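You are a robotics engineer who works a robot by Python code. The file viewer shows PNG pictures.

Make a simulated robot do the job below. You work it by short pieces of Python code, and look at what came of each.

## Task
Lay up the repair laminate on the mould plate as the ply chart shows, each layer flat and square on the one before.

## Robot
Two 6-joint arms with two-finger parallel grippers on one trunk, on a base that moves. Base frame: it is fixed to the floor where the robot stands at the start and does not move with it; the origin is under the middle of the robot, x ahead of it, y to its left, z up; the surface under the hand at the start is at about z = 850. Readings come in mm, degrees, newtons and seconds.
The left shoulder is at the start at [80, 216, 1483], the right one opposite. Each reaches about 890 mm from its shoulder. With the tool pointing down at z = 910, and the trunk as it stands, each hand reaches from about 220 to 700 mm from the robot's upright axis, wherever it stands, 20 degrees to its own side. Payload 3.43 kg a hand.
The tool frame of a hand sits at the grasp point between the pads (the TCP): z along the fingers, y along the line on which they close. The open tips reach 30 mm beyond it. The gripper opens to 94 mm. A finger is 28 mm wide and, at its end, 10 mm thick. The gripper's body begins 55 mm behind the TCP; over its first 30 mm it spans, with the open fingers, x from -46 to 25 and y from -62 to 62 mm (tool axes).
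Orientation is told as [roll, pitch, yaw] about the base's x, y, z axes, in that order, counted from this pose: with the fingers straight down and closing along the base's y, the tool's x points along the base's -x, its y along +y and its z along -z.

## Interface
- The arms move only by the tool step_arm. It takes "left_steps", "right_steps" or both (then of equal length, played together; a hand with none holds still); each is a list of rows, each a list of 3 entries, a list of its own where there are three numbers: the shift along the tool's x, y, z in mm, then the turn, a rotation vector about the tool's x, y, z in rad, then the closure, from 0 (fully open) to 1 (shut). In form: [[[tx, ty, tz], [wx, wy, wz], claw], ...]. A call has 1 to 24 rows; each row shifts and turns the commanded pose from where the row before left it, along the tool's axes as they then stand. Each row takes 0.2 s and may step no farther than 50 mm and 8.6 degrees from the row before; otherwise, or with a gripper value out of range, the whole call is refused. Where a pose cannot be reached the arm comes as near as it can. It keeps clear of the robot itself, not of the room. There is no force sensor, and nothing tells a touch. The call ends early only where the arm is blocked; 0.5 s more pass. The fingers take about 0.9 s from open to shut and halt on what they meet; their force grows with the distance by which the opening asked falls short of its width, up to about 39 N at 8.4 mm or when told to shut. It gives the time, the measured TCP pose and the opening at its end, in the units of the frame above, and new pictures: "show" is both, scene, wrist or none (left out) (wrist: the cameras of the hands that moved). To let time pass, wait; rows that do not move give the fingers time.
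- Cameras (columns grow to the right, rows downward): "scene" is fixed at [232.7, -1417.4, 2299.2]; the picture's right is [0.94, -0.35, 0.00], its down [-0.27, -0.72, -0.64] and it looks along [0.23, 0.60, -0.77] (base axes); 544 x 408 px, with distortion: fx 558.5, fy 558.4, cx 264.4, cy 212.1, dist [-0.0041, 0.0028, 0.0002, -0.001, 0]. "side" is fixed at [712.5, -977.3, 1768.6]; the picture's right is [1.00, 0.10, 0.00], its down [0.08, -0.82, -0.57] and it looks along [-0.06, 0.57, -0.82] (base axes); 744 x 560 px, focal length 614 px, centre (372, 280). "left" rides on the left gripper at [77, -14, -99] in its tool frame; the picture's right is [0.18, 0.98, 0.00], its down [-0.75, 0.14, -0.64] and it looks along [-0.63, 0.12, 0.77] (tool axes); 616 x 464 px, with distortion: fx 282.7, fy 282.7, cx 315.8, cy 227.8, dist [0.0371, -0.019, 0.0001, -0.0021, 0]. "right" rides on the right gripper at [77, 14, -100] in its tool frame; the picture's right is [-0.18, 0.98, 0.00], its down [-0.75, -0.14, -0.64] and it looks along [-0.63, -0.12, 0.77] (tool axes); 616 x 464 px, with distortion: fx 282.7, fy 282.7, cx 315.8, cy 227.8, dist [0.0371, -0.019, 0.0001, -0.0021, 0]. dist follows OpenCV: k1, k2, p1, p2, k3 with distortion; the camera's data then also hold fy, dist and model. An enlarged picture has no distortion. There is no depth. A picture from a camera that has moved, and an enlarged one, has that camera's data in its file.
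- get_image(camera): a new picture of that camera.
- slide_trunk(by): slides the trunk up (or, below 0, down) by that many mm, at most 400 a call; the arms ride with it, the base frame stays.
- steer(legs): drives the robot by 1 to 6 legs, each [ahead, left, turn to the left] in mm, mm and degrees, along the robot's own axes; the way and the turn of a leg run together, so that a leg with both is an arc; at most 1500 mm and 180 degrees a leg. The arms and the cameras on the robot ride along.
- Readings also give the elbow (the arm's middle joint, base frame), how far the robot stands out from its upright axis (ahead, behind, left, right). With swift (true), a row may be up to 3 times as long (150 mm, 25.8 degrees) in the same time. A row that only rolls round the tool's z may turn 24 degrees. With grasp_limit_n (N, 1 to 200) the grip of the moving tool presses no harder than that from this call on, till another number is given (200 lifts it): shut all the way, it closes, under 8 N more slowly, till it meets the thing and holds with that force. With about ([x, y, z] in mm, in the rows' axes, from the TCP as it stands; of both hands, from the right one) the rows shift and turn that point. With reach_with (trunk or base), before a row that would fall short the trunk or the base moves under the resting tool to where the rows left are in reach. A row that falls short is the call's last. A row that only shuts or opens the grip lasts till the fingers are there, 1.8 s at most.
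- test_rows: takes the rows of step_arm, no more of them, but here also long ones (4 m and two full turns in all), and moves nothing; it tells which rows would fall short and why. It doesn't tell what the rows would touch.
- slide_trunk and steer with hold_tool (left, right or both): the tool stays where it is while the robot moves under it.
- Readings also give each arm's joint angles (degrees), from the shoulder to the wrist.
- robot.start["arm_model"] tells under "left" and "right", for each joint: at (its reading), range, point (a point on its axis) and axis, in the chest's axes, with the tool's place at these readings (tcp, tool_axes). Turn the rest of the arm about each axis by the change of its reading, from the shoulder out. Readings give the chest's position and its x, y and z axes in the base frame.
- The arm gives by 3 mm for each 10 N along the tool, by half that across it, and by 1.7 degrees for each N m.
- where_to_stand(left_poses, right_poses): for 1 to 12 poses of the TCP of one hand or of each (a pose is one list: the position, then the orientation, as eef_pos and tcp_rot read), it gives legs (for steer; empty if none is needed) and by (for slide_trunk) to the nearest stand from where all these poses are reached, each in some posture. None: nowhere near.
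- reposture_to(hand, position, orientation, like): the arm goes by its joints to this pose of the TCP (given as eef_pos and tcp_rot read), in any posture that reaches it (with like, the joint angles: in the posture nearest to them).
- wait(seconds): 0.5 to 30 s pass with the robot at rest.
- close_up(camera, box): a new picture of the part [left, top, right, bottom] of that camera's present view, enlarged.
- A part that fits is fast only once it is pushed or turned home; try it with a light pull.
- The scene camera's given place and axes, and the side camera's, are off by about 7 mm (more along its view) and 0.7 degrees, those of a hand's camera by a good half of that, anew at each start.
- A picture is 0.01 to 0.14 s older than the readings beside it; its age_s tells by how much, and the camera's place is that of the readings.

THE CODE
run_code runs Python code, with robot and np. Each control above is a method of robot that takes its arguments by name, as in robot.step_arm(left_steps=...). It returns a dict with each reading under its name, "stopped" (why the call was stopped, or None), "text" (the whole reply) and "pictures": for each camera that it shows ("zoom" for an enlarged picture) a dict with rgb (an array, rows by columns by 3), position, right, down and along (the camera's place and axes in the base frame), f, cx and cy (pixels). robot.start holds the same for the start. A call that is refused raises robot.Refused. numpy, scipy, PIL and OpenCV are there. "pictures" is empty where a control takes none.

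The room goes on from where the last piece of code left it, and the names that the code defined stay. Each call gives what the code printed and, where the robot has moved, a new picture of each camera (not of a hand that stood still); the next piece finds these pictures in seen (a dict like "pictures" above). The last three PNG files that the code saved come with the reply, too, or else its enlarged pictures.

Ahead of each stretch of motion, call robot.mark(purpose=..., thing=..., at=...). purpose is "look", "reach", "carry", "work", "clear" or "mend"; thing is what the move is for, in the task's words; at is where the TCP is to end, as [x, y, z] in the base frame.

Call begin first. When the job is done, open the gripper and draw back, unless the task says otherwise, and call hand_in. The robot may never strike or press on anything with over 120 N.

Request:
begin()

```text
The code runs in /workdir/runs/start0.
time_s: 0.0
left_eef_pos: [547.9, 54.4, 1067.7]
left_tcp_rot: [0.0, -0.1, 0.1]
left_gripper_width: 94.3
left_joint angles: [-19.0, 25.7, 0.0, 89.5, 0.0, -115.2, 19.0]
left_elbow: [260.0, 151.7, 1174.0]
right_eef_pos: [487.1, -361.9, 999.2]
right_tcp_rot: [0.0, 0.0, 0.0]
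right_gripper_width: 94.1
right_joint angles: [19.9, 13.4, 0.0, 95.2, 0.0, -108.6, -19.9]
right_elbow: [193.8, -257.1, 1140.5]
trunk travel left (down, up): [-814.0, 26.0]
robot x, y, heading: [0.4, 0.1, -0.0]
stands out: [597.0, 332.0, 304.0, 425.0]
chest position: [1.2, -0.9, 1482.5]
chest axes: [[1.0, 0.0, -0.0002], [0.0, 1.0, 0.0001], [0.0002, -0.0001, 1.0]]
at 0 s; pictures: scene, right, left, side
```

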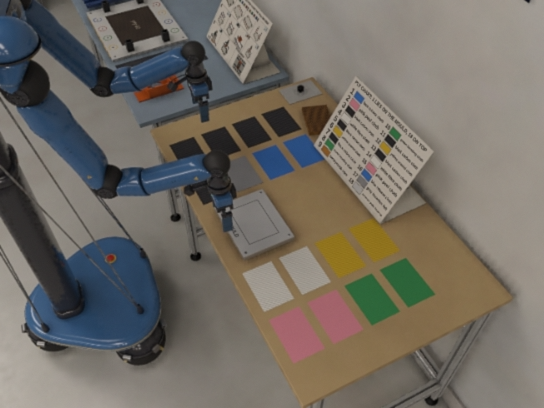

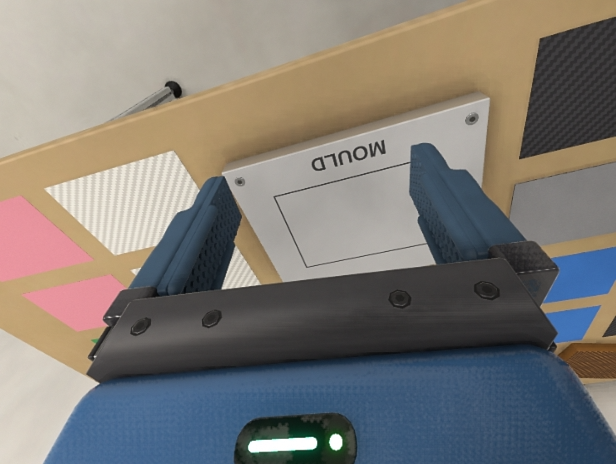

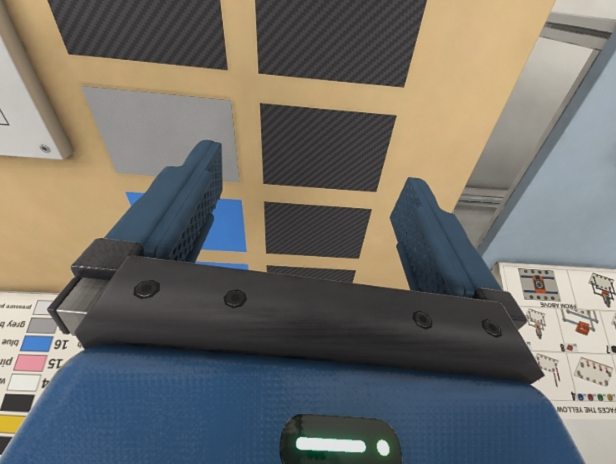

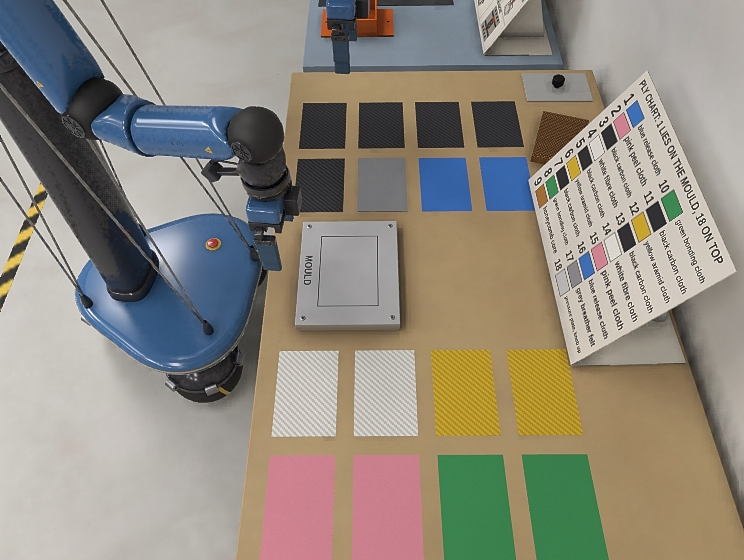

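```python
from PIL import Image
import json
def save(p,name): Image.fromarray(np.asarray(p['rgb']).astype('uint8')).save(name)
r=robot.close_up(camera='side',box=[510,60,744,380]); save(r['pictures']['zoom'],'chart.png')
print({k:v for k,v in r['pictures']['zoom'].items() if k!='rgb'}, r['pictures']['zoom']['rgb'].shape)
r=robot.close_up(camera='side',box=[490,55,630,175]); save(r['pictures']['zoom'],'plate.png')
r=robot.close_up(camera='scene',box=[300,65,445,230]); save(r['pictures']['zoom'],'chart2.png')
print(robot.start.keys())
print(robot.start['arm_model'])
for k,p in robot.start['pictures'].items(): print(k,{a:b for a,b in p.items() if a!='rgb'})
```

```text
{'position': array([ 712.5, -977.3, 1768.6]), 'right': array([0.9953, 0.097 , 0.    ]), 'down': array([ 0.0797, -0.8176, -0.5703]), 'along': array([-0.0553,  0.5676, -0.8214]), 'f': 1073.6, 'cx': 93.0, 'cy': 385.0, 'age_s': 0.059} (560, 744, 3)
dict_keys(['stopped', 'text', 'time_s', 'left_eef_pos', 'left_tcp_rot', 'left_gripper_width', 'left_joint angles', 'left_elbow', 'right_eef_pos', 'right_tcp_rot', 'right_gripper_width', 'right_joint angles', 'right_elbow', 'trunk travel left (down, up)', 'robot x, y, heading', 'stands out', 'chest position', 'chest axes', 'pictures', 'arm_model'])
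{'left': {'at': [-19.03, 25.73, 0.0, 89.54, 0.0, -115.17, 19.03], 'range': [[-107.0, 107.0], [-66.0, 124.0], [0.0, 0.0], [2.0, 147.0], [-164.0, 164.0], [-115.0, 115.0], [-172.0, 172.0]], 'point': [[79.6, 215.7, 102.1], [79.6, 215.7, 0.2], [124.3, 200.3, -97.7], [260.0, 153.5, -310.2], [361.8, 118.4, -300.2], [546.4, 54.7, -208.0], [546.5, 54.7, -278.0]], 'axis': [[-0.0002, 0.0001, 1.0], [-0.3261, -0.9453, 0.0], [0.0, 0.0, 0.0], [-0.3261, -0.9453, 0.0], [-0.8547, 0.2949, -0.4272], [-0.3261, -0.9453, -0.0001], [-0.002, 0.0006, 1.0]], 'slides': [False, False, False, False, False, False, False], 'tcp': [546.8, 54.6, -413.0], 'tool_axes': [[-1.0, 0.0, -0.002], [0.0, 1.0, -0.0006], [0.002, -0.0006, -1.0]]}, 'right': {'at': [19.92, 13.39, 0.0, 95.24, -0.01, -108.63, -19.92], 'range': [[-107.0, 107.0], [-66.0, 124.0], [0.0, 0.0], [2.0, 147.0], [-164.0, 164.0], [-115.0, 115.0], [-172.0, 172.0]], 'point': [[79.6, -215.5, 102.1], [79.6, -215.5, 0.2], [103.3, -224.1, -105.5], [192.5, -256.4, -343.7], [294.2, -293.3, -346.3], [486.5, -363.0, -277.3], [486.5, -363.0, -347.3]], 'axis': [[0.0002, -0.0001, -1.0], [-0.3407, -0.9402, 0.0], [0.0, 0.0, 0.0], [-0.3407, -0.9402, 0.0], [0.8908, -0.3229, 0.3197], [-0.3408, -0.9401, 0.0001], [0.0002, -0.0001, -1.0]], 'slides': [False, False, False, False, False, False, False], 'tcp': [486.6, -363.0, -482.3], 'tool_axes': [[-1.0, 0.0001, -0.0002], [0.0001, 1.0, -0.0001], [0.0002, -0.0001, -1.0]]}}
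scene {'position': array([  232.7, -1417.4,  2299.2]), 'right': array([ 0.9356, -0.3531,  0.    ]), 'down': array([-0.2715, -0.7193, -0.6395]), 'along': array([ 0.2258,  0.5983, -0.7688]), 'f': 558.5, 'cx': 264.4, 'cy': 212.1, 'fy': 558.4, 'dist': array([-0.0041,  0.0028,  0.0002, -0.001 ,  0.    ]), 'model': 'radial', 'age_s': 0.062}
right {'position': array([ 411.6, -348.8, 1099.4]), 'right': array([ 1.846e-01,  9.828e-01, -7.000e-04]), 'down': array([ 0.7529, -0.141 ,  0.6429]), 'along': array([ 0.6317, -0.1191, -0.766 ]), 'f': 282.7, 'cx': 315.8, 'cy': 227.8, 'fy': 282.7, 'dist': array([ 0.0371, -0.019 ,  0.0001, -0.0021,  0.    ]), 'model': 'radial', 'age_s': 0.022}
left {'position': array([ 470.6,   41.1, 1167.6]), 'right': array([-1.833e-01,  9.830e-01,  4.000e-04]), 'down': array([0.7534, 0.1402, 0.6425]), 'along': array([ 0.6315,  0.1181, -0.7663]), 'f': 282.7, 'cx': 315.8, 'cy': 227.8, 'fy': 282.7, 'dist': array([ 0.0371, -0.019 ,  0.0001, -0.0021,  0.    ]), 'model': 'radial', 'age_s': 0.02}
side {'position': array([ 712.5, -977.3, 1768.6]), 'right': array([0.9953, 0.097 , 0.    ]), 'down': array([ 0.0797, -0.8176, -0.5703]), 'along': array([-0.0553,  0.5676, -0.8214]), 'f': 613.5, 'cx': 372.0, 'cy': 280.0, 'age_s': 0.059}
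at 0 s; pictures: chart.png, plate.png, chart2.png
```

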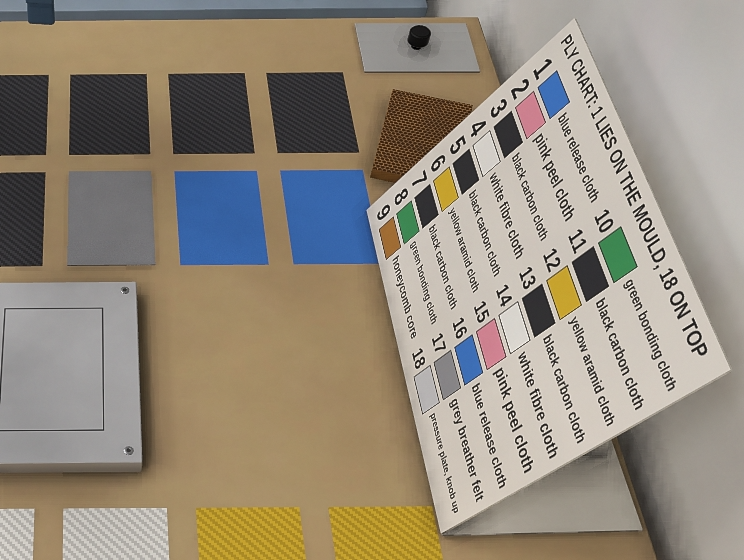

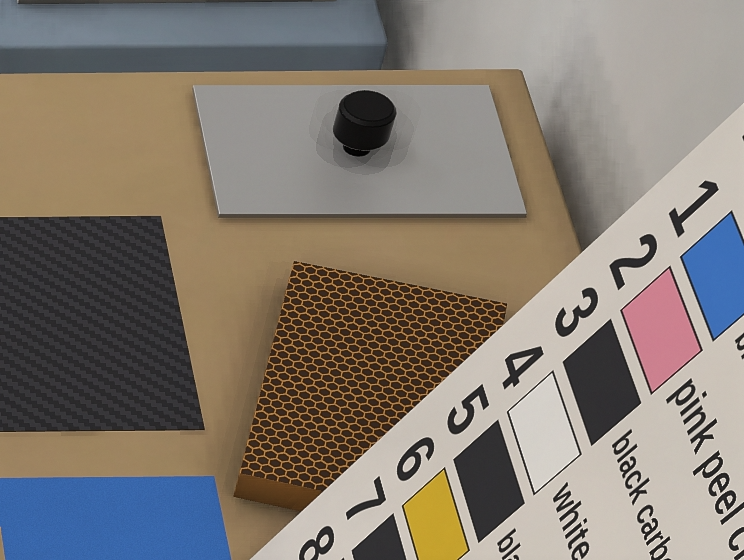

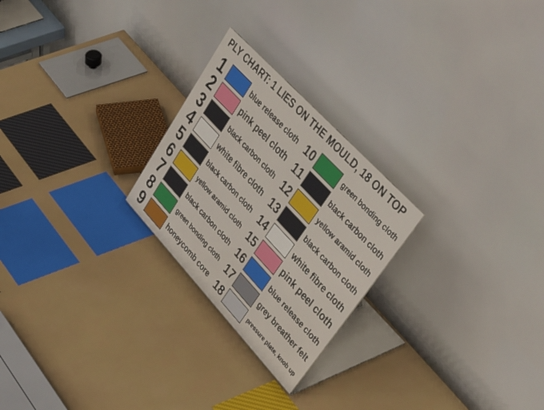

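```python
r=robot.close_up(camera='side',box=[520,65,744,375]); im=Image.fromarray(r['pictures']['zoom']['rgb']).rotate(65,expand=True,resample=Image.BICUBIC); im.save('chart.png')
r=robot.close_up(camera='side',box=[280,90,500,255]); save(r['pictures']['zoom'],'a.png')
r=robot.close_up(camera='side',box=[260,210,460,360]); save(r['pictures']['zoom'],'b.png')
```

```text
at 0 s; pictures: chart.png, a.png, b.png
```

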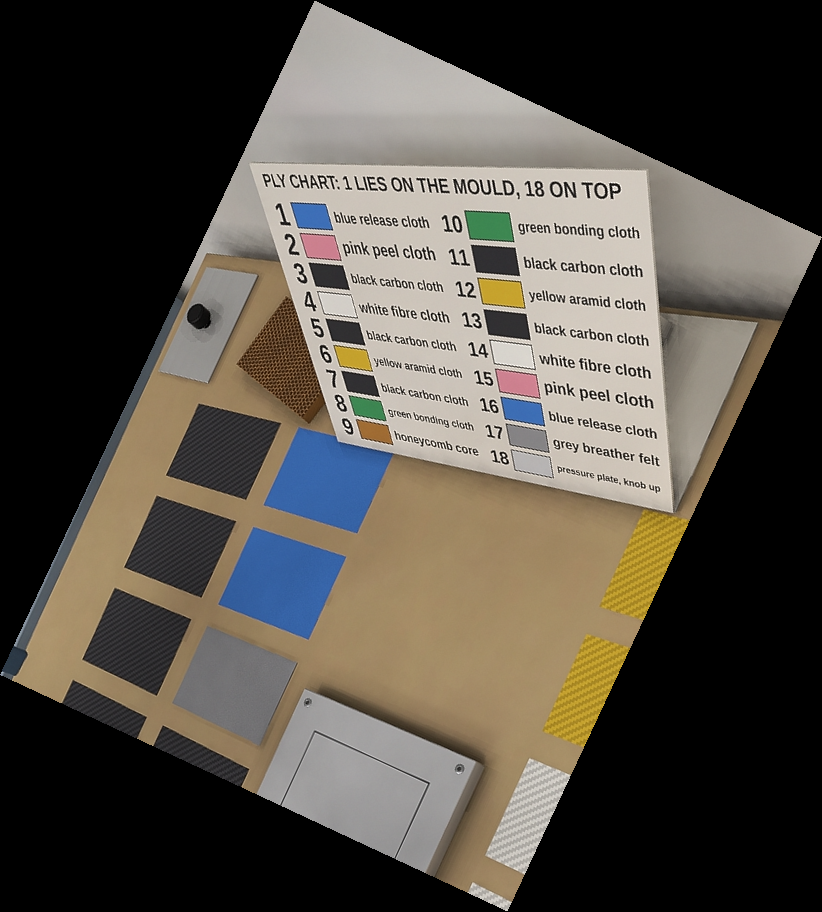

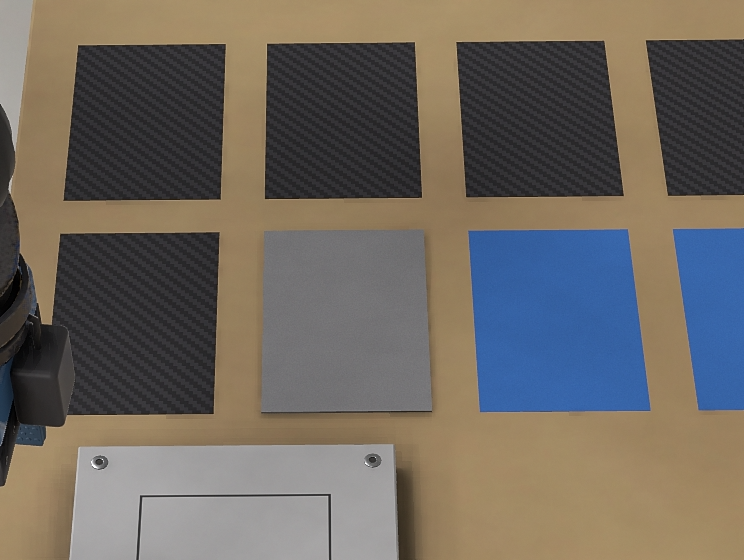

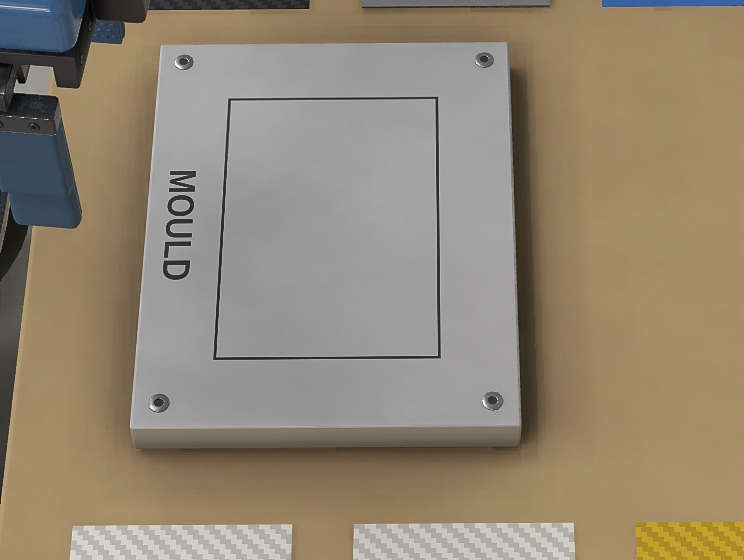

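```python
import cv2
from scipy.spatial.transform import Rotation as Rot
from scipy.optimize import least_squares
def cam_R(p):
    R=np.array([p['right'],p['down'],p['along']],float)
    U,S,Vt=np.linalg.svd(R); return U@Vt
def ray(p,u,v):
    fy=p.get('fy',p['f'])
    if 'dist' in p and p['dist'] is not None:
        K=np.array([[p['f'],0,p['cx']],[0,fy,p['cy']],[0,0,1]],float)
        x,y=cv2.undistortPoints(np.array([[[u,v]]],float),K,np.array(p['dist'],float))[0,0]
    else:
        x=(u-p['cx'])/p['f']; y=(v-p['cy'])/fy
    d=cam_R(p).T@np.array([x,y,1.]); return np.array(p['position'],float),d/np.linalg.norm(d)
def onz(p,u,v,z):
    o,d=ray(p,u,v); return o+d*(z-o[2])/d[2]
def proj(p,P):
    P=np.atleast_2d(np.array(P,float)); q=(P-p['position'])@cam_R(p).T
    fy=p.get('fy',p['f'])
    K=np.array([[p['f'],0,p['cx']],[0,fy,p['cy']],[0,0,1]],float)
    d=np.array(p['dist'],float) if 'dist' in p and p['dist'] is not None else np.zeros(5)
    return cv2.projectPoints(q,np.zeros(3),np.zeros(3),K,d)[0][:,0]
def tri(l):
    A=np.zeros((3,3));b=np.zeros(3)
    for p,u,v in l:
        o,d=ray(p,u,v);M=np.eye(3)-np.outer(d,d);A+=M;b+=M@o
    return np.linalg.solve(A,b)
def ortho(p,x0,x1,y0,y1,z,s=1.0):
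    # image: columns = -y (right), rows = -x (down)
    xs=x1-(np.arange(int((x1-x0)*s))+.5)/s; ys=y1-(np.arange(int((y1-y0)*s))+.5)/s
    X,Y=np.meshgrid(xs,ys,indexing='ij')
    P=np.stack([X.ravel(),Y.ravel(),np.full(X.size,float(z))],1)
    q=(P-p['position'])@cam_R(p).T
    x=q[:,0]/q[:,2];y=q[:,1]/q[:,2]
    if 'dist' in p and p['dist'] is not None:
        k1,k2,p1,p2,k3=p['dist'];r2=x*x+y*y;g=1+k1*r2+k2*r2*r2+k3*r2**3
        x,y=x*g+2*p1*x*y+p2*(r2+2*x*x),y*g+p1*(r2+2*y*y)+2*p2*x*y
        bad=r2>2.2
    else: bad=np.zeros(len(x),bool)
    u=p['f']*x+p['cx'];v=p.get('fy',p['f'])*y+p['cy']
    u[(q[:,2]<=0)|bad]=-10
    return cv2.remap(np.asarray(p['rgb']),u.reshape(X.shape).astype('float32'),v.reshape(X.shape).astype('float32'),cv2.INTER_LINEAR)
S0=robot.start['pictures']
a=ortho(S0['side'],300,1250,-1100,350,850,0.8); b=ortho(S0['scene'],300,1250,-1100,350,850,0.8)
def grid(a,x0,x1,y0,y1,s,st=100):
    a=a.copy()
    for x in range(int(np.ceil(x0/st)*st),int(x1),st):
        r=int((x1-x)*s); cv2.line(a,(0,r),(a.shape[1],r),(255,0,0),1); cv2.putText(a,str(x),(2,r-2),0,0.4,(255,255,255),1)
    for y in range(int(np.ceil(y0/st)*st),int(y1),st):
        c=int((y1-y)*s); cv2.line(a,(c,0),(c,a.shape[0]),(255,0,0),1); cv2.putText(a,str(y),(c+2,12),0,0.4,(255,255,255),1)
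    return a
Image.fromarray(grid(a,300,1250,-1100,350,.8)).save('a.png');Image.fromarray(grid(b,300,1250,-1100,350,.8)).save('b.png')
```

```text
at 0 s; pictures: a.png, b.png
```

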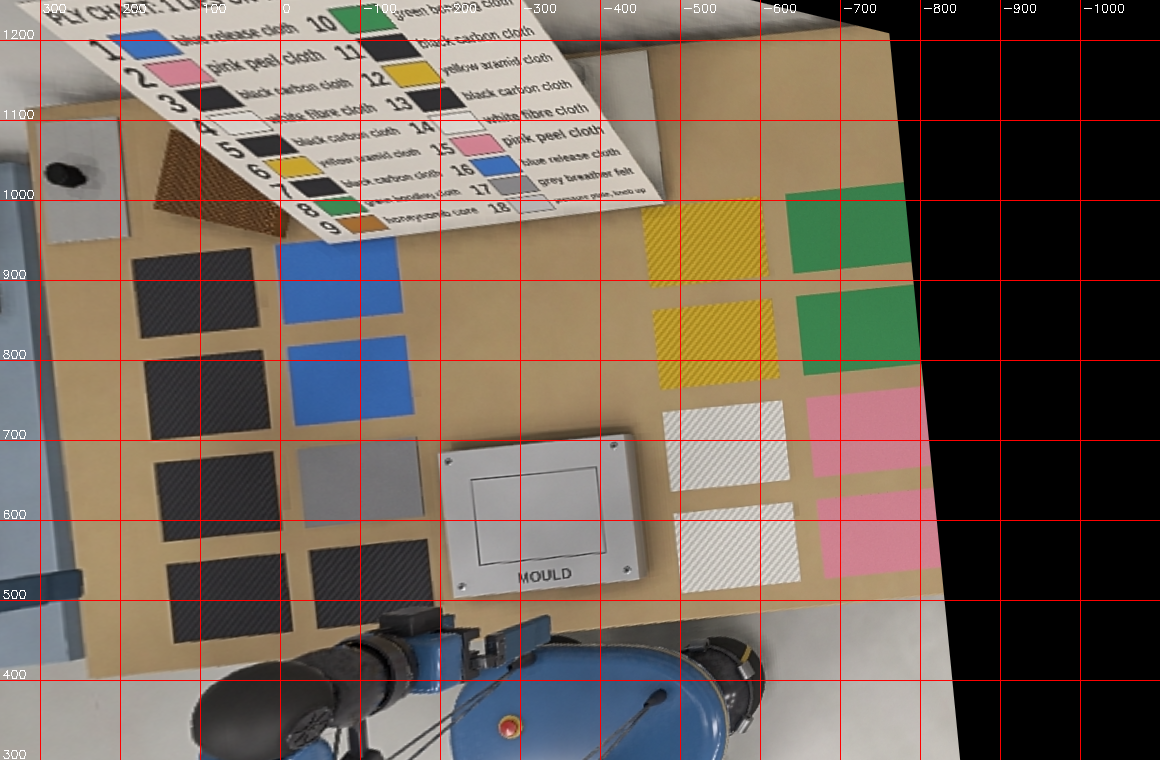

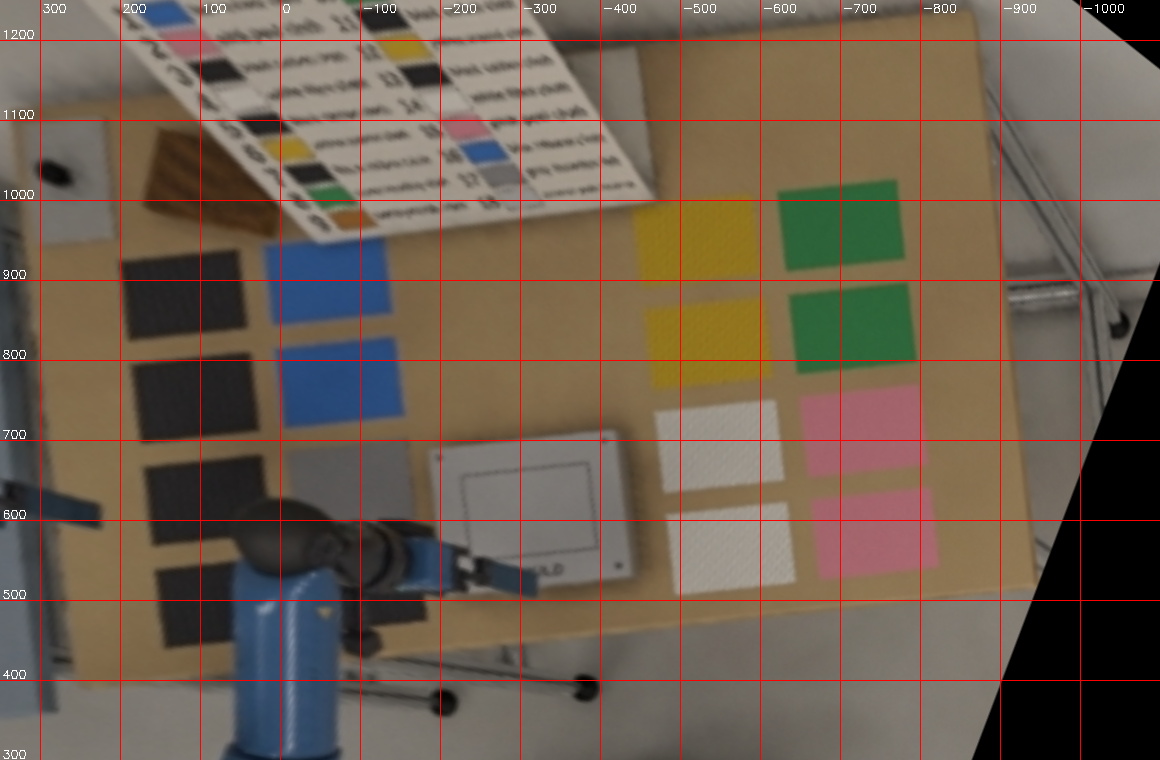

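```python
r=robot.close_up(camera='scene',box=[0,130,330,408]); save(r['pictures']['zoom'],'a.png'); Zs=r['pictures']['zoom']
r=robot.close_up(camera='side',box=[0,60,340,420]); save(r['pictures']['zoom'],'b.png'); Zd=r['pictures']['zoom']
r=robot.close_up(camera='scene',box=[60,0,340,200]); save(r['pictures']['zoom'],'c.png'); Zs2=r['pictures']['zoom']
print(robot.start['text'])
```

```text
time_s: 0.0
left_eef_pos: [547.9, 54.4, 1067.7]
left_tcp_rot: [0.0, -0.1, 0.1]
left_gripper_width: 94.3
left_joint angles: [-19.0, 25.7, 0.0, 89.5, 0.0, -115.2, 19.0]
left_elbow: [260.0, 151.7, 1174.0]
right_eef_pos: [487.1, -361.9, 999.2]
right_tcp_rot: [0.0, 0.0, 0.0]
right_gripper_width: 94.1
right_joint angles: [19.9, 13.4, 0.0, 95.2, 0.0, -108.6, -19.9]
right_elbow: [193.8, -257.1, 1140.5]
trunk travel left (down, up): [-814.0, 26.0]
robot x, y, heading: [0.4, 0.1, -0.0]
stands out: [597.0, 332.0, 304.0, 425.0]
chest position: [1.2, -0.9, 1482.5]
chest axes: [[1.0, 0.0, -0.0002], [0.0, 1.0, 0.0001], [0.0002, -0.0001, 1.0]]
at 0 s; pictures: a.png, b.png, c.png
```

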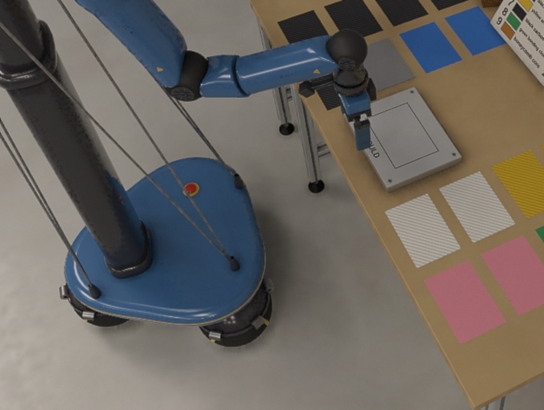

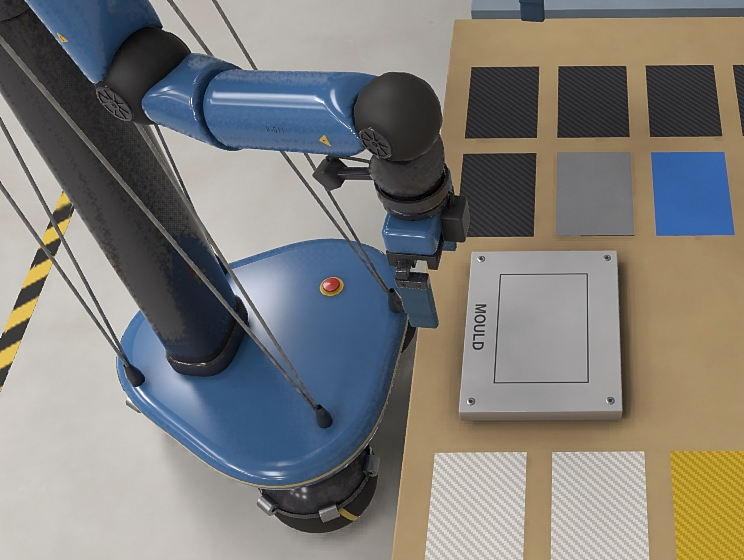

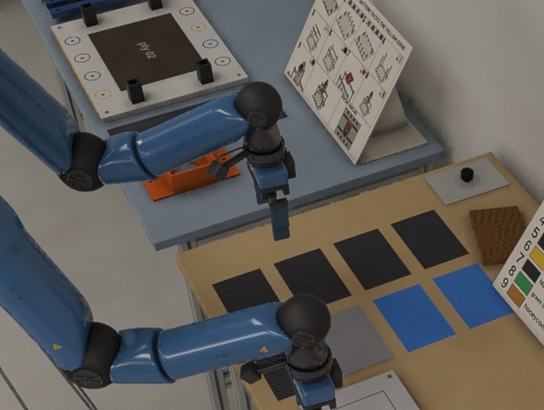

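```python
print('stay foot FR',tri([(Zs,235,265),(Zd,323,418)]))
print('stay foot FL',tri([(Zs,239,181),(Zd,396,302)]))
print('stay foot BR',tri([(Zs,95,292),(Zd,135,377)]))
print('estop',tri([(Zs,191,189),(Zd,331,285)]))
print('col base',tri([(Zs,130,262),(Zd,205,355)]))
def plane(p,a,b):
    o,d1=ray(p,*a);_,d2=ray(p,*b);n=np.cross(d1,d2);n/=np.linalg.norm(n);return n,n@o
def line3(A,B,zs):
    (n1,c1),(n2,c2)=A,B
    return [np.linalg.solve(np.array([n1,n2,[0,0,1]]),[c1,c2,z]).round() for z in zs]
print(line3(plane(Zs,(235,262),(42,68)),plane(Zd,(322,413),(0,40)),[300,600,850,1000]))
print(line3(plane(Zs,(235,262),(76,22)),plane(Zd,(322,413),(145,135)),[300,600,850,1000]))
print('legs',onz(Zs,316,186,10),onz(Zs,286,128,10),onz(S0['scene'],431,401,10))
print('wheel', onz(Zs,237,348,0),onz(Zs,270,310,60))
AM=robot.start['arm_model']
def fk(h,q):
    m=AM[h]; T=np.eye(4); pts=[]
    for i in range(7):
        ax=np.array(m['axis'][i]); 
        pts.append((T@np.r_[m['point'][i],1])[:3])
        if np.linalg.norm(ax)<.5: continue
        R=Rot.from_rotvec(ax/np.linalg.norm(ax)*np.radians(q[i]-m['at'][i])).as_matrix()
        p=np.array(m['point'][i]); Ti=np.eye(4);Ti[:3,:3]=R;Ti[:3,3]=p-R@p;T=T@Ti
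    A=np.array(m['tool_axes']).T
    return (T@np.r_[m['tcp'],1])[:3],T[:3,:3]@A,np.array(pts)
R0=np.diag([-1.,1,-1])
def RfromRPY(r): return Rot.from_euler('xyz',r,degrees=True).as_matrix()@R0
def RPYfromR(R): return Rot.from_matrix(R@R0.T).as_euler('xyz',degrees=True)
idx=[0,1,3,4,5,6]
def ik(h,P,R,q0=None):
    m=AM[h]; rg=np.array(m['range'])[idx]
    q0=np.array(m['at'] if q0 is None else q0,float)
    x0=np.clip(q0[idx],rg[:,0]+.1,rg[:,1]-.1)
    def f(x):
        q=np.zeros(7);q[idx]=x;p,r,_=fk(h,q)
        return np.r_[p-P,200*Rot.from_matrix(r@R.T).as_rotvec()]
    s=least_squares(f,x0,bounds=(rg[:,0],rg[:,1]),max_nfev=60)
    q=np.zeros(7);q[idx]=s.x
    return q,np.linalg.norm(s.fun)
for cz in [1482,1400,1350,1300,1250,1200]:
    out=[]
    for z in [880,1000]:
        ok=[x for x in range(250,800,10) if ik('left',np.array([x,216,z-cz]),R0)[1]<1]
        out.append((z,min(ok) if ok else None,max(ok) if ok else None))
    print(cz,out)
```

```text
stay foot FR [ 165.95444353 -151.00014351  269.74225718]
stay foot FL [240.92122512 129.71447349 263.76413643]
stay foot BR [-213.70519543  -89.99834083  256.03740054]
estop [ 98.04121203 165.29033678 250.84002195]
col base [-115.00771355   -8.73494249  225.60731489]
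[array([ 166., -153.,  300.]), array([  85., -145.,  600.]), array([  17., -138.,  850.]), array([ -24., -134., 1000.])]
[array([ 167., -152.,  300.]), array([ 121., -138.,  600.]), array([  83., -126.,  850.]), array([  60., -119., 1000.])]
legs [481.57329396 216.49957747  10.        ] [451.77716833 499.68162205  10.        ] [1193.26944414 -838.49551162   10.        ]
wheel [ 100.76669867 -257.06421668    0.        ] [ 222.50914282 -204.27781124   60.        ]
1482 [(880, 250, 630), (1000, 250, 700)]
1400 [(880, 250, 680), (1000, 600, 730)]
1350 [(880, 250, 710), (1000, 660, 740)]
1300 [(880, 570, 730), (1000, 690, 750)]
1250 [(880, 640, 740), (1000, 720, 760)]
1200 [(880, 680, 750), (1000, 740, 760)]
at 0 s; pictures: none, as the robot has not moved
```

```python
r=robot.close_up(camera='scene',box=[280,270,544,408]); save(r['pictures']['zoom'],'a.png'); Zs3=r['pictures']['zoom']
print('stretcher?',[onz(S0['scene'],425,360,z).round() for z in (150,250,350)])
def zoom(cam,box): return robot.close_up(camera=cam,box=[int(b) for b in box])['pictures']['zoom']
V0={'side':[zoom('side',b) for b in ([285,90,455,220],[400,55,620,220],[270,210,430,340],[255,335,435,470],[415,335,600,470],[250,425,435,560],[425,425,620,560])],
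    'scene':[zoom('scene',b) for b in ([160,100,310,215],[250,70,370,180],[205,180,315,265],[235,215,405,320],[260,250,440,370])],
    'left':[zoom('left',[0,0,616,464]),zoom('left',[200,0,460,280]),zoom('left',[0,0,280,280])],
    'right':[zoom('right',[0,0,616,464]),zoom('right',[200,80,520,290]),zoom('right',[0,130,260,340])]}
save(V0['left'][1],'b.png'); save(V0['right'][1],'c.png')
print({k:v for k,v in V0['left'][0].items() if k!='rgb'})
```

```text
stretcher? [array([1202., -717.,  150.]), array([1157., -749.,  250.]), array([1112., -782.,  350.])]
{'position': array([ 470.6,   41.1, 1167.6]), 'right': array([-1.833e-01,  9.830e-01,  4.000e-04]), 'down': array([0.7534, 0.1402, 0.6425]), 'along': array([ 0.6315,  0.1181, -0.7663]), 'f': 281.6, 'cx': 313.6, 'cy': 226.7, 'age_s': 0.02}
at 0 s; pictures: a.png, b.png, c.png
```

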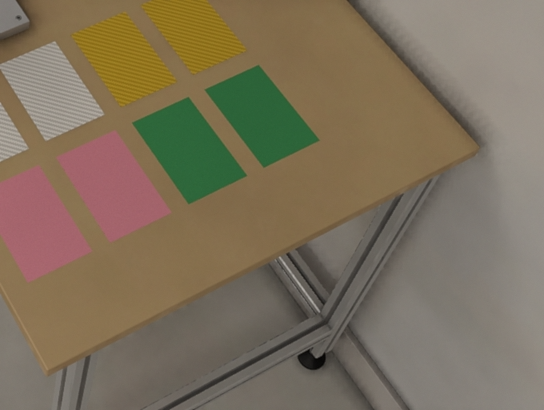

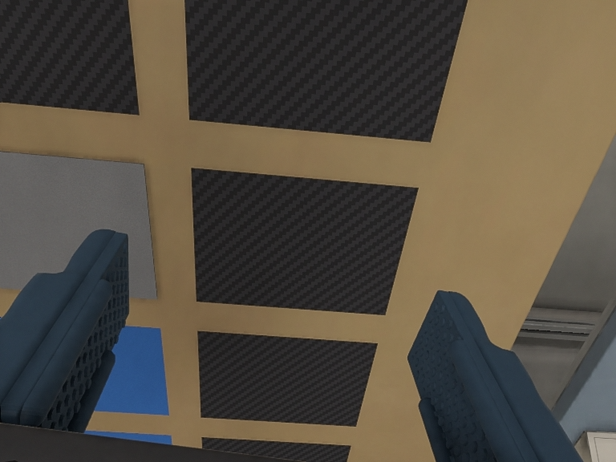

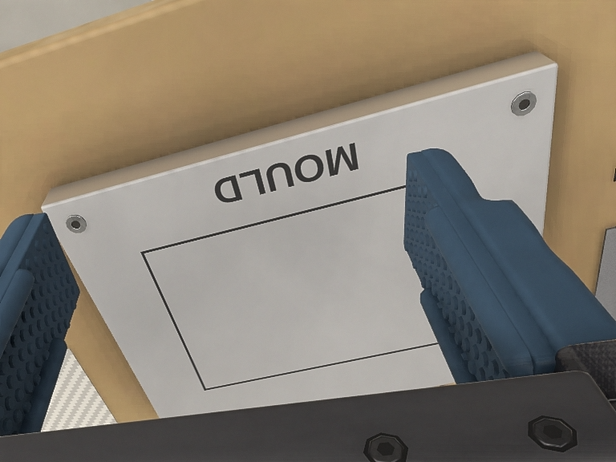

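```python
from scipy.ndimage import map_coordinates, gaussian_filter1d
def corners(c,yaw,W,L,z):  # W along u, L along v
    a=np.radians(yaw);u=np.array([np.cos(a),np.sin(a)]);v=np.array([-u[1],u[0]])
    return np.array([np.r_[np.array(c[:2])+su*W/2*u+sv*L/2*v,z] for su,sv in((-1,-1),(1,-1),(1,1),(-1,1))])
def sample(p,P):
    uv=proj(p,P.reshape(-1,3)); off=0 if 'dist' in p else 0.5
    H,W=p['rgb'].shape[:2]
    front=((P.reshape(-1,3)-p['position'])@np.array(p['along']))>10
    ok=(uv[:,0]>2)&(uv[:,0]<W-3)&(uv[:,1]>2)&(uv[:,1]<H-3)&front
    col=np.stack([map_coordinates(p['rgb'][...,k].astype(float),[uv[:,1]-off,uv[:,0]-off],order=1,mode='nearest') for k in range(3)],1)
    return col.reshape(P.shape[:-1]+(3,)),ok.reshape(P.shape[:-1])
def is_table(c):
    r,g,b=c; return r>80 and 0.72<g/r<0.88 and 0.40<b/r<0.66
def edge_pts(p,C,rng=12,n=5,mode='table'):
    out=[]; cen=C.mean(0); ts=np.arange(-rng,rng+.01,.2)
    for e in range(4):
        A,B=C[e],C[(e+1)%4]; d=(B-A)/np.linalg.norm(B-A); nn=np.array([d[1],-d[0],0])
        if nn@(A-cen)<0: nn=-nn
        for s in np.linspace(.15,.85,n):
            M=A+(B-A)*s
            P=M+ts[:,None,None]*nn+np.linspace(-5,5,11)[None,:,None]*d
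            col,ok=sample(p,P)
            if not ok.all(): continue
            pr=col.mean(1)
            if mode=='line':
                g=gaussian_filter1d(pr.sum(1),3); i=g.argmin()
                if i<8 or i>len(ts)-9 or min(g[0],g[-1])-g[i]<50 or min(g[0],g[-1])<330: continue
                w=np.clip(min(g[0],g[-1])-g,0,None);w[w<w.max()*.4]=0;t=(w*ts).sum()/w.sum()
            else:
                g=np.linalg.norm(gaussian_filter1d(pr,3,axis=0,order=1),axis=1); i=g.argmax()
                if i<6 or i>len(ts)-7: continue
                j=min(i+18,len(ts)-1); k=max(i-18,0)
                if mode=='table' and (not is_table(pr[j]) or is_table(pr[k])): continue
                if np.linalg.norm(pr[j]-pr[k])<22: continue
                w=g.copy(); w[np.abs(np.arange(len(w))-i)>12]=0; w=np.clip(w-.5*g[i],0,None); t=(w*ts).sum()/w.sum()
            Q=M+t*nn; out.append((e,proj(p,Q)[0],Q,t))
    return out
def px(c,r): return (1250-r/.8,350-c/.8)
init={'k0':px(229,598),'k1':px(218,496),'k2':px(207,395),'k3':px(196,293),'k4':px(372,584),'felt':px(361,482),'b0':px(351,381),'b1':px(340,279),
'w0':px(737,548),'w1':px(726,446),'y0':px(716,344),'y1':px(705,242),'p0':px(880,534),'p1':px(870,432),'g0':px(859,330),'g1':px(849,228)}
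names=list(init)
cam0={k:S0[k] for k in S0}
def corr_cam(p,d):
    # d: shift(3, camera axes), rotvec(3, camera axes)
    R=cam_R(p); q=dict(p); q['position']=np.array(p['position'])+R.T@d[:3]
    R2=(R.T@Rot.from_rotvec(d[3:6]).as_matrix()).T; q['right'],q['down'],q['along']=R2; return q
CAL={k:np.zeros(6) for k in ('side','scene','left','right')}
lay={n:np.array([*init[n],5.9]) for n in names}; lay['mould']=np.array([590,-347,5.9])
G=dict(zt=850.,zm=875.,W=100.,L=150.,mW=106.,mL=156.)
def rectC(n,lay,G):
    l=lay[n]
    if n=='mould': return corners(l,l[2],G['mW'],G['mL'],G['zm'])
    return corners(l,l[2],G['W'],G['L'],G['zt']+(3 if n=='felt' else 1))
print(tri([(V0['right'][1],142,252),(V0['side'][2],*proj(V0['side'][2],onz(S0['side'],318,306,875))[0])]))
print([onz(S0['side'],u,v,875).round() for u,v in((318,306),(378.5,306),(377.5,236),(322,236.5))])
```

```text
[ 561.21074767 -417.58517626  862.71178097]
[array([ 565., -423.,  875.]), array([ 669., -413.,  875.]), array([ 653., -259.,  875.]), array([ 550., -271.,  875.])]
at 0 s; pictures: none, as the robot has not moved
```

```python
G['zm']=868.; m=np.mean([onz(S0['side'],u,v,868) for u,v in((318,306),(378.5,306),(377.5,236),(322,236.5))],0); lay['mould']=np.array([m[0],m[1],5.9])
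PICS=[(k,p,None) for k in V0 for p in V0[k]]
CAL['scene'][:3]=cam_R(S0['scene'])@np.array([0,-11,0])
def collect(rng):
    obs=[]
    for k,p,vis in PICS:
        pc=corr_cam(p,CAL[k])
        for n in (vis if vis is not None else lay):
            for e,uv,Q,t in edge_pts(pc,rectC(n,lay,G),rng,mode='line' if n=='mould' else 'table'):
                o,d=ray(p,*uv); obs.append((k,np.array(p['position']),cam_R(p),cam_R(p)@d,n,e))
    return obs
def solve(obs,show=True):
    ks=list(CAL); ns=list(lay); gs=list(G)
    x0=np.r_[np.concatenate([CAL[k] for k in ks]),np.concatenate([lay[n] for n in ns]),[G[g] for g in gs]]
    ki=np.array([ks.index(o[0]) for o in obs]);Pp=np.array([o[1] for o in obs]);Rr=np.array([o[2] for o in obs]);D=np.array([o[3] for o in obs]);ni=np.array([ns.index(o[4]) for o in obs]);ei=np.array([o[5] for o in obs])
    sig=np.array([{'side':.3,'scene':.5}.get(o[0],.35) for o in obs])
    def unpack(x):
        c=x[:6*len(ks)].reshape(-1,6); l=x[6*len(ks):6*len(ks)+3*len(ns)].reshape(-1,3); g=dict(zip(gs,x[-len(gs):])); return c,dict(zip(ns,l)),g
    def res(x):
        c,l,g=unpack(x)
        Cs=np.array([rectC(n,l,g) for n in ns]); A=Cs[ni,ei];B=Cs[ni,(ei+1)%4]
        Rd=Rot.from_rotvec(c[:,3:]).as_matrix()
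        d=np.einsum('nji,nj->ni',Rr,np.einsum('nij,nj->ni',Rd[ki],D)); o=Pp+np.einsum('nji,nj->ni',Rr,c[ki,:3])
        n=np.cross(d,B-A); n/=np.linalg.norm(n,axis=1)[:,None]
        return np.einsum('ni,ni->n',n,A-o)
    def f(x):
        c,l,g=unpack(x)
        r=res(x)/sig; r=np.sign(r)*np.sqrt(2*np.log1p(r*r/2))*0.5
        pr=[]
        for i,k in enumerate(ks):
            s=1 if k in('side','scene') else .55
            pr+=list(c[i,:3]/(np.array([4.5,4.5,8])*s))+list(c[i,3:]/(np.radians(.45)*s))
        pr+=[(g['zt']-850)/5,(g['W']-100)/3,(g['L']-150)/3]
        return np.r_[r,pr,(x-x0)[24:]*1e-3]
    s=least_squares(f,x0,x_scale=np.r_[np.tile([1,1,1,.002,.002,.002],len(ks)),np.ones(len(x0)-6*len(ks))],max_nfev=40)
    c,l,g=unpack(s.x)
    for i,k in enumerate(ks): CAL[k]=c[i]
    lay.update(l);G.update(g); r=res(s.x)
    if show:
        for i,k in enumerate(ks): print(k,(ki==i).sum(),'med|r| %.2f'%np.median(abs(r[ki==i])),c[i,:3].round(1),np.degrees(c[i,3:]).round(2))
        print({a:round(b,1) for a,b in G.items()})
for rng in (12,8,4):
    obs=collect(rng); solve(obs)
for n in lay: print(n,lay[n].round(1))
```

```text
side 385 med|r| 0.04 [ 0.2 -1.  -1.9] [ 0.01 -0.45  0.21]
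scene 498 med|r| 0.06 [-0.4 -0.9  1.5] [-0.27 -0.1   0.47]
left 110 med|r| 0.05 [-0.3  0.3 -1.4] [ 0.02  0.03 -0.08]
right 137 med|r| 0.07 [-0.2 -0.2  0.5] [ 0.29 -0.12 -0.08]
{'zt': np.float64(847.1), 'zm': np.float64(867.5), 'W': np.float64(100.1), 'L': np.float64(150.3), 'mW': np.float64(105.2), 'mL': np.float64(155.4)}
side 389 med|r| 0.05 [-0.8 -1.6 -1.3] [-0.02 -0.52  0.15]
scene 503 med|r| 0.07 [-1.1 -1.   1.7] [-0.3  -0.14  0.41]
left 249 med|r| 0.06 [-0.7  2.4  0.7] [ 0.13  0.09 -0.12]
right 141 med|r| 0.06 [-0.7 -1.8 -0.6] [ 0.31 -0.07 -0.15]
{'zt': np.float64(846.8), 'zm': np.float64(867.3), 'W': np.float64(100.1), 'L': np.float64(150.2), 'mW': np.float64(105.1), 'mL': np.float64(155.3)}
side 397 med|r| 0.05 [-0.7 -1.6 -1.3] [-0.02 -0.52  0.15]
scene 506 med|r| 0.07 [-1.1 -1.1  1.6] [-0.3  -0.14  0.41]
left 258 med|r| 0.06 [-0.7  2.4  0.7] [ 0.13  0.09 -0.12]
right 144 med|r| 0.06 [-0.7 -1.8 -0.6] [ 0.32 -0.07 -0.15]
{'zt': np.float64(846.8), 'zm': np.float64(867.3), 'W': np.float64(100.1), 'L': np.float64(150.2), 'mW': np.float64(105.1), 'mL': np.float64(155.3)}
k0 [490.3  65.9   5.9]
k1 [617.8  79.    5.9]
k2 [745.3  92.1   5.9]
k3 [872.7 105.2   5.9]
k4 [ 508.7 -113.3    5.8]
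felt [ 636.  -100.4    5.8]
b0 [763.6 -87.3   5.8]
b1 [891.1 -74.1   5.9]
w0 [ 555.5 -570.9    5.8]
w1 [ 683.  -557.9    5.9]
y0 [ 810.5 -544.9    5.9]
y1 [ 938.1 -531.8    5.9]
p0 [ 573.7 -750.3    5.8]
p1 [ 701.3 -737.3    5.9]
g0 [ 828.8 -724.3    5.9]
g1 [ 956.4 -711.2    5.9]
mould [ 596.8 -335.4    5.8]
at 0 s; pictures: none, as the robot has not moved
```

```python
cs=lambda k,p: corr_cam(p,CAL[k])
a=grid(ortho(cs('scene',Zs),-400,500,-400,400,250,.7),-400,500,-400,400,.7); b=grid(ortho(cs('side',Zd),-400,500,-400,400,250,.7),-400,500,-400,400,.7)
Image.fromarray(np.hstack([a,b])).save('a.png')
Zp=zoom('side',[505,60,615,175]); Zq=zoom('scene',[270,72,350,145])
save(Zp,'b.png'); Image.fromarray(Zq['rgb']).resize((1088,816),Image.BICUBIC).save('c.png')
TH=np.radians(5.85); U=np.array([np.cos(TH),np.sin(TH),0]); Vv=np.array([-np.sin(TH),np.cos(TH),0]); Z=np.array([0,0,1.])
O=np.r_[lay['mould'][:2],0]
def W(u,v,z): return O+u*U+v*Vv+z*Z
def T(P): P=np.array(P,float); return np.stack([(P-O)@U,(P-O)@Vv,P[...,2]],-1)
print(T([0,0,0]),T([481,216,0]))
```

```text
[-559.53110032  394.44637992    0.        ] [-59.02039768 560.29581931   0.        ]
at 0 s; pictures: a.png, b.png, c.png
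```

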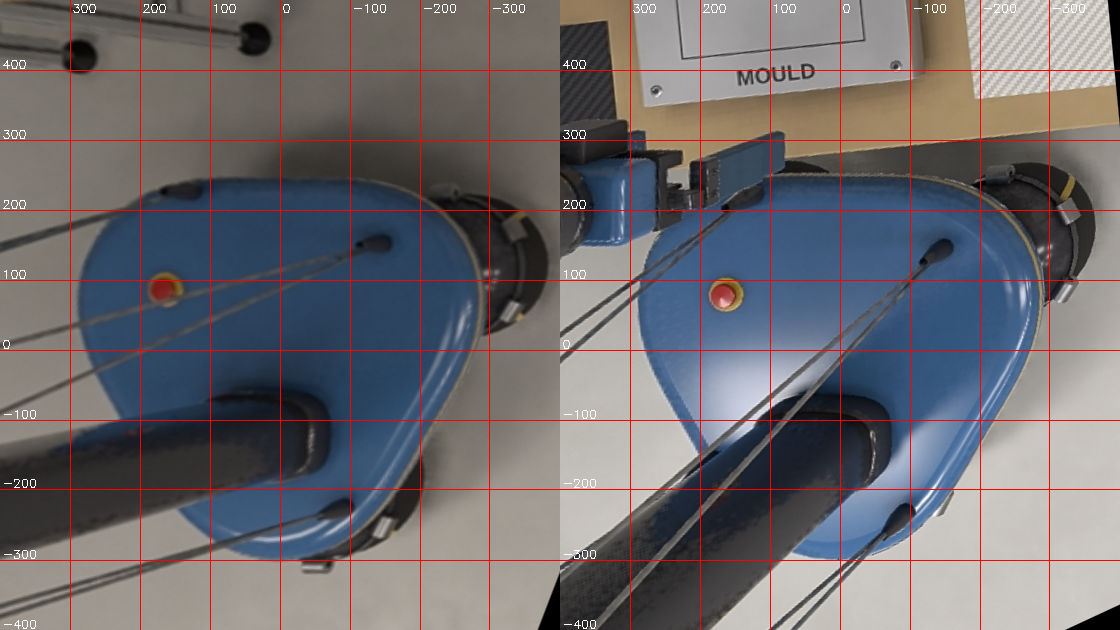

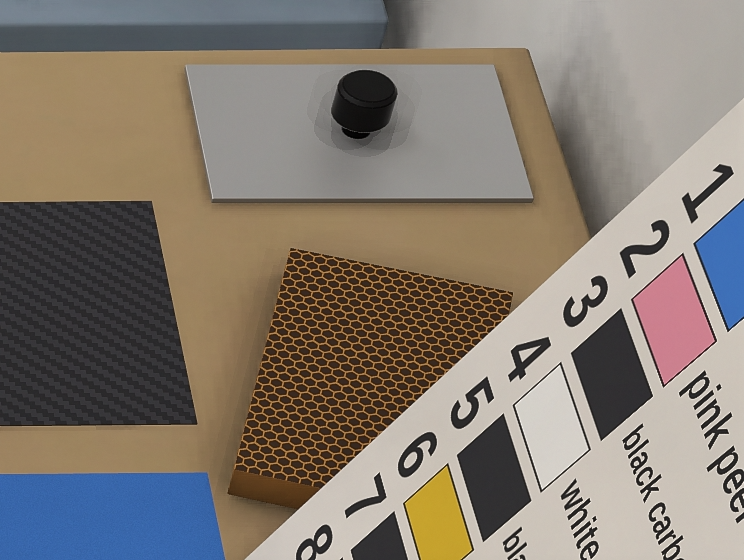

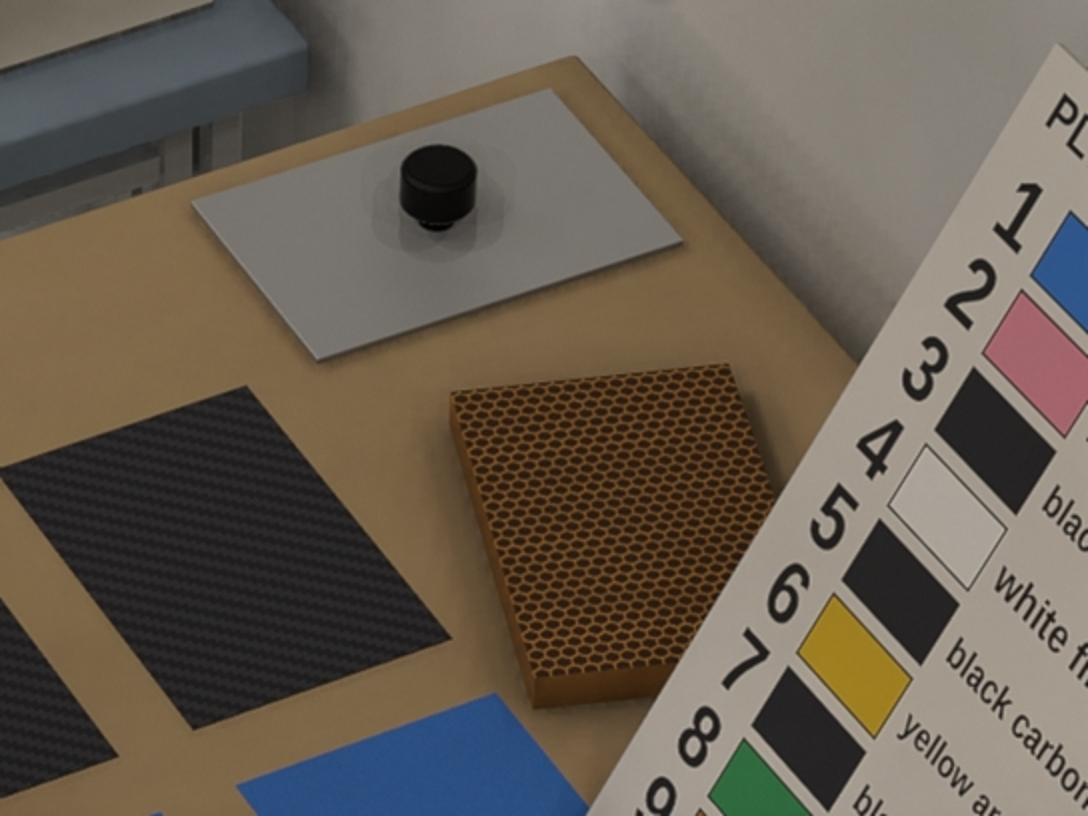

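```python
zs,zd=cs('scene',Zs),cs('side',Zd)
print(line3(plane(zs,(237,178),(168,95)),plane(zd,(392,296),(214,0)),[300,600,800,850,1000]))
print(line3(plane(zs,(237,178),(168,95)),plane(zd,(392,296),(172,0)),[300,600,800,850,1000]))
zp,zq=cs('side',Zp),cs('scene',Zq)
def t2(a,b): return T(tri([(zp,*a),(zq,b[0]/2,b[1]/2)])).round(1)
print('core',t2((290,248),(450,392)),t2((513,293),(729,364)),t2((235,469),(534,679)),t2((228,493),(534,708)))
print('plate',t2((186,65),(192,204)),t2((493,65),(551,89)),t2((532,198),(682,240)),t2((212,198),(318,358)),'knob top',t2((366,88),(438,165)))
for z in (865,867,870): print(z,[T(onz(zp,*a,z)).round(1) for a in((290,248),(513,293),(235,469))])
print([T(onz(zp,*a,847)).round(1) for a in((228,493),(212,202),(533,202))])
sd,sc=cs('side',S0['side']),cs('scene',S0['scene'])
print('chart',[T(tri([(sd,*a),(sc,*b)])).round() for a,b in (((647,71),(356,76)),((736,271),(433,151)),((572,365),(381,222)),((529,180),(315,146)))])
print('bench',[T(onz(sc,*a,847)).round() for a in((151,130),(302,406),(513,297),(312,78))])
```

```text
[array([231., 102., 300.]), array([146., 133., 600.]), array([ 89., 153., 800.]), array([ 75., 158., 850.]), array([  32.,  174., 1000.])]
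[array([230., 105., 300.]), array([165.,  74., 600.]), array([122.,  53., 800.]), array([111.,  48., 850.]), array([  79.,   32., 1000.])]
core [423.2 434.7 862.2] [518.4 403.4 861.8] [377.3 294.2 860.5] [375.9 290.7 850.3]
plate [398.7 582.7 850.3] [547.  578.8 852.2] [546.3 481.7 851. ] [396.8 482.8 851.9] knob top [472.3 532.9 874.9]
865 [array([421.7, 430.8, 865. ]), array([516.4, 399.2, 865. ]), array([375.5, 289.2, 865. ])]
867 [array([420.9, 428.4, 867. ]), array([515.4, 396.9, 867. ]), array([374.8, 287.1, 867. ])]
870 [array([419.7, 424.8, 870. ]), array([513.9, 393.4, 870. ]), array([373.7, 284. , 870. ])]
[array([376.8, 293.2, 847. ]), array([397.8, 485.2, 847. ]), array([547.9, 483.2, 847. ])]
chart [array([ 512.,  234., 1114.]), array([ 527., -176., 1104.]), array([ 364., -199.,  878.]), array([358., 218., 866.])]
bench [array([-147.,  596.,  847.]), array([-151., -598.,  847.]), array([ 570., -597.,  847.]), array([563., 594., 847.])]
at 0 s; pictures: none, as the robot has not moved
```

```python
tgt=W(-312,0,0); a=-TH/2
al=np.array([[np.cos(a),-np.sin(a)],[np.sin(a),np.cos(a)]])@(tgt[:2]-np.array([0.4,0.1]))
print(al)
robot.mark(purpose='reach',thing='blue release cloth',at=[float(x) for x in W(319,280,877)])
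r=robot.steer(legs=[[float(al[0]),float(al[1]),5.85]])
print(r['text']); ST=r
print(T([*r['robot x, y, heading'][:2],0]),T(r['left_eef_pos']),T(r['right_eef_pos']))
```

```text
[ 266.93212123 -381.38075577]
time_s: 3.4
left_eef_pos: [832.5, -255.0, 1069.2]
left_tcp_rot: [-0.2, -0.1, 5.7]
left_gripper_width: 94.3
left_joint angles: [-19.0, 25.8, 0.0, 89.5, 0.0, -115.2, 19.0]
left_elbow: [537.5, -187.1, 1173.5]
right_eef_pos: [812.8, -676.7, 1001.0]
right_tcp_rot: [-0.1, 0.1, 5.7]
right_gripper_width: 94.1
right_joint angles: [19.9, 13.4, 0.0, 95.3, 0.0, -108.7, -19.9]
right_elbow: [513.0, -603.3, 1140.3]
trunk travel left (down, up): [-814.0, 26.0]
robot x, y, heading: [295.3, -364.7, 5.4]
stands out: [596.0, 413.0, 355.0, 424.0]
chest position: [293.4, -363.2, 1482.5]
chest axes: [[0.9951, 0.0992, 0.0006], [-0.0992, 0.9951, -0.0014], [-0.0007, 0.0013, 1.0]]
[-302.94082988    1.54739403    0.        ] [ 242.64262147   55.92227432 1069.2       ] [ 180.06367327 -361.57366008 1001.        ]
at 3 s; pictures: scene, right, left, side
```

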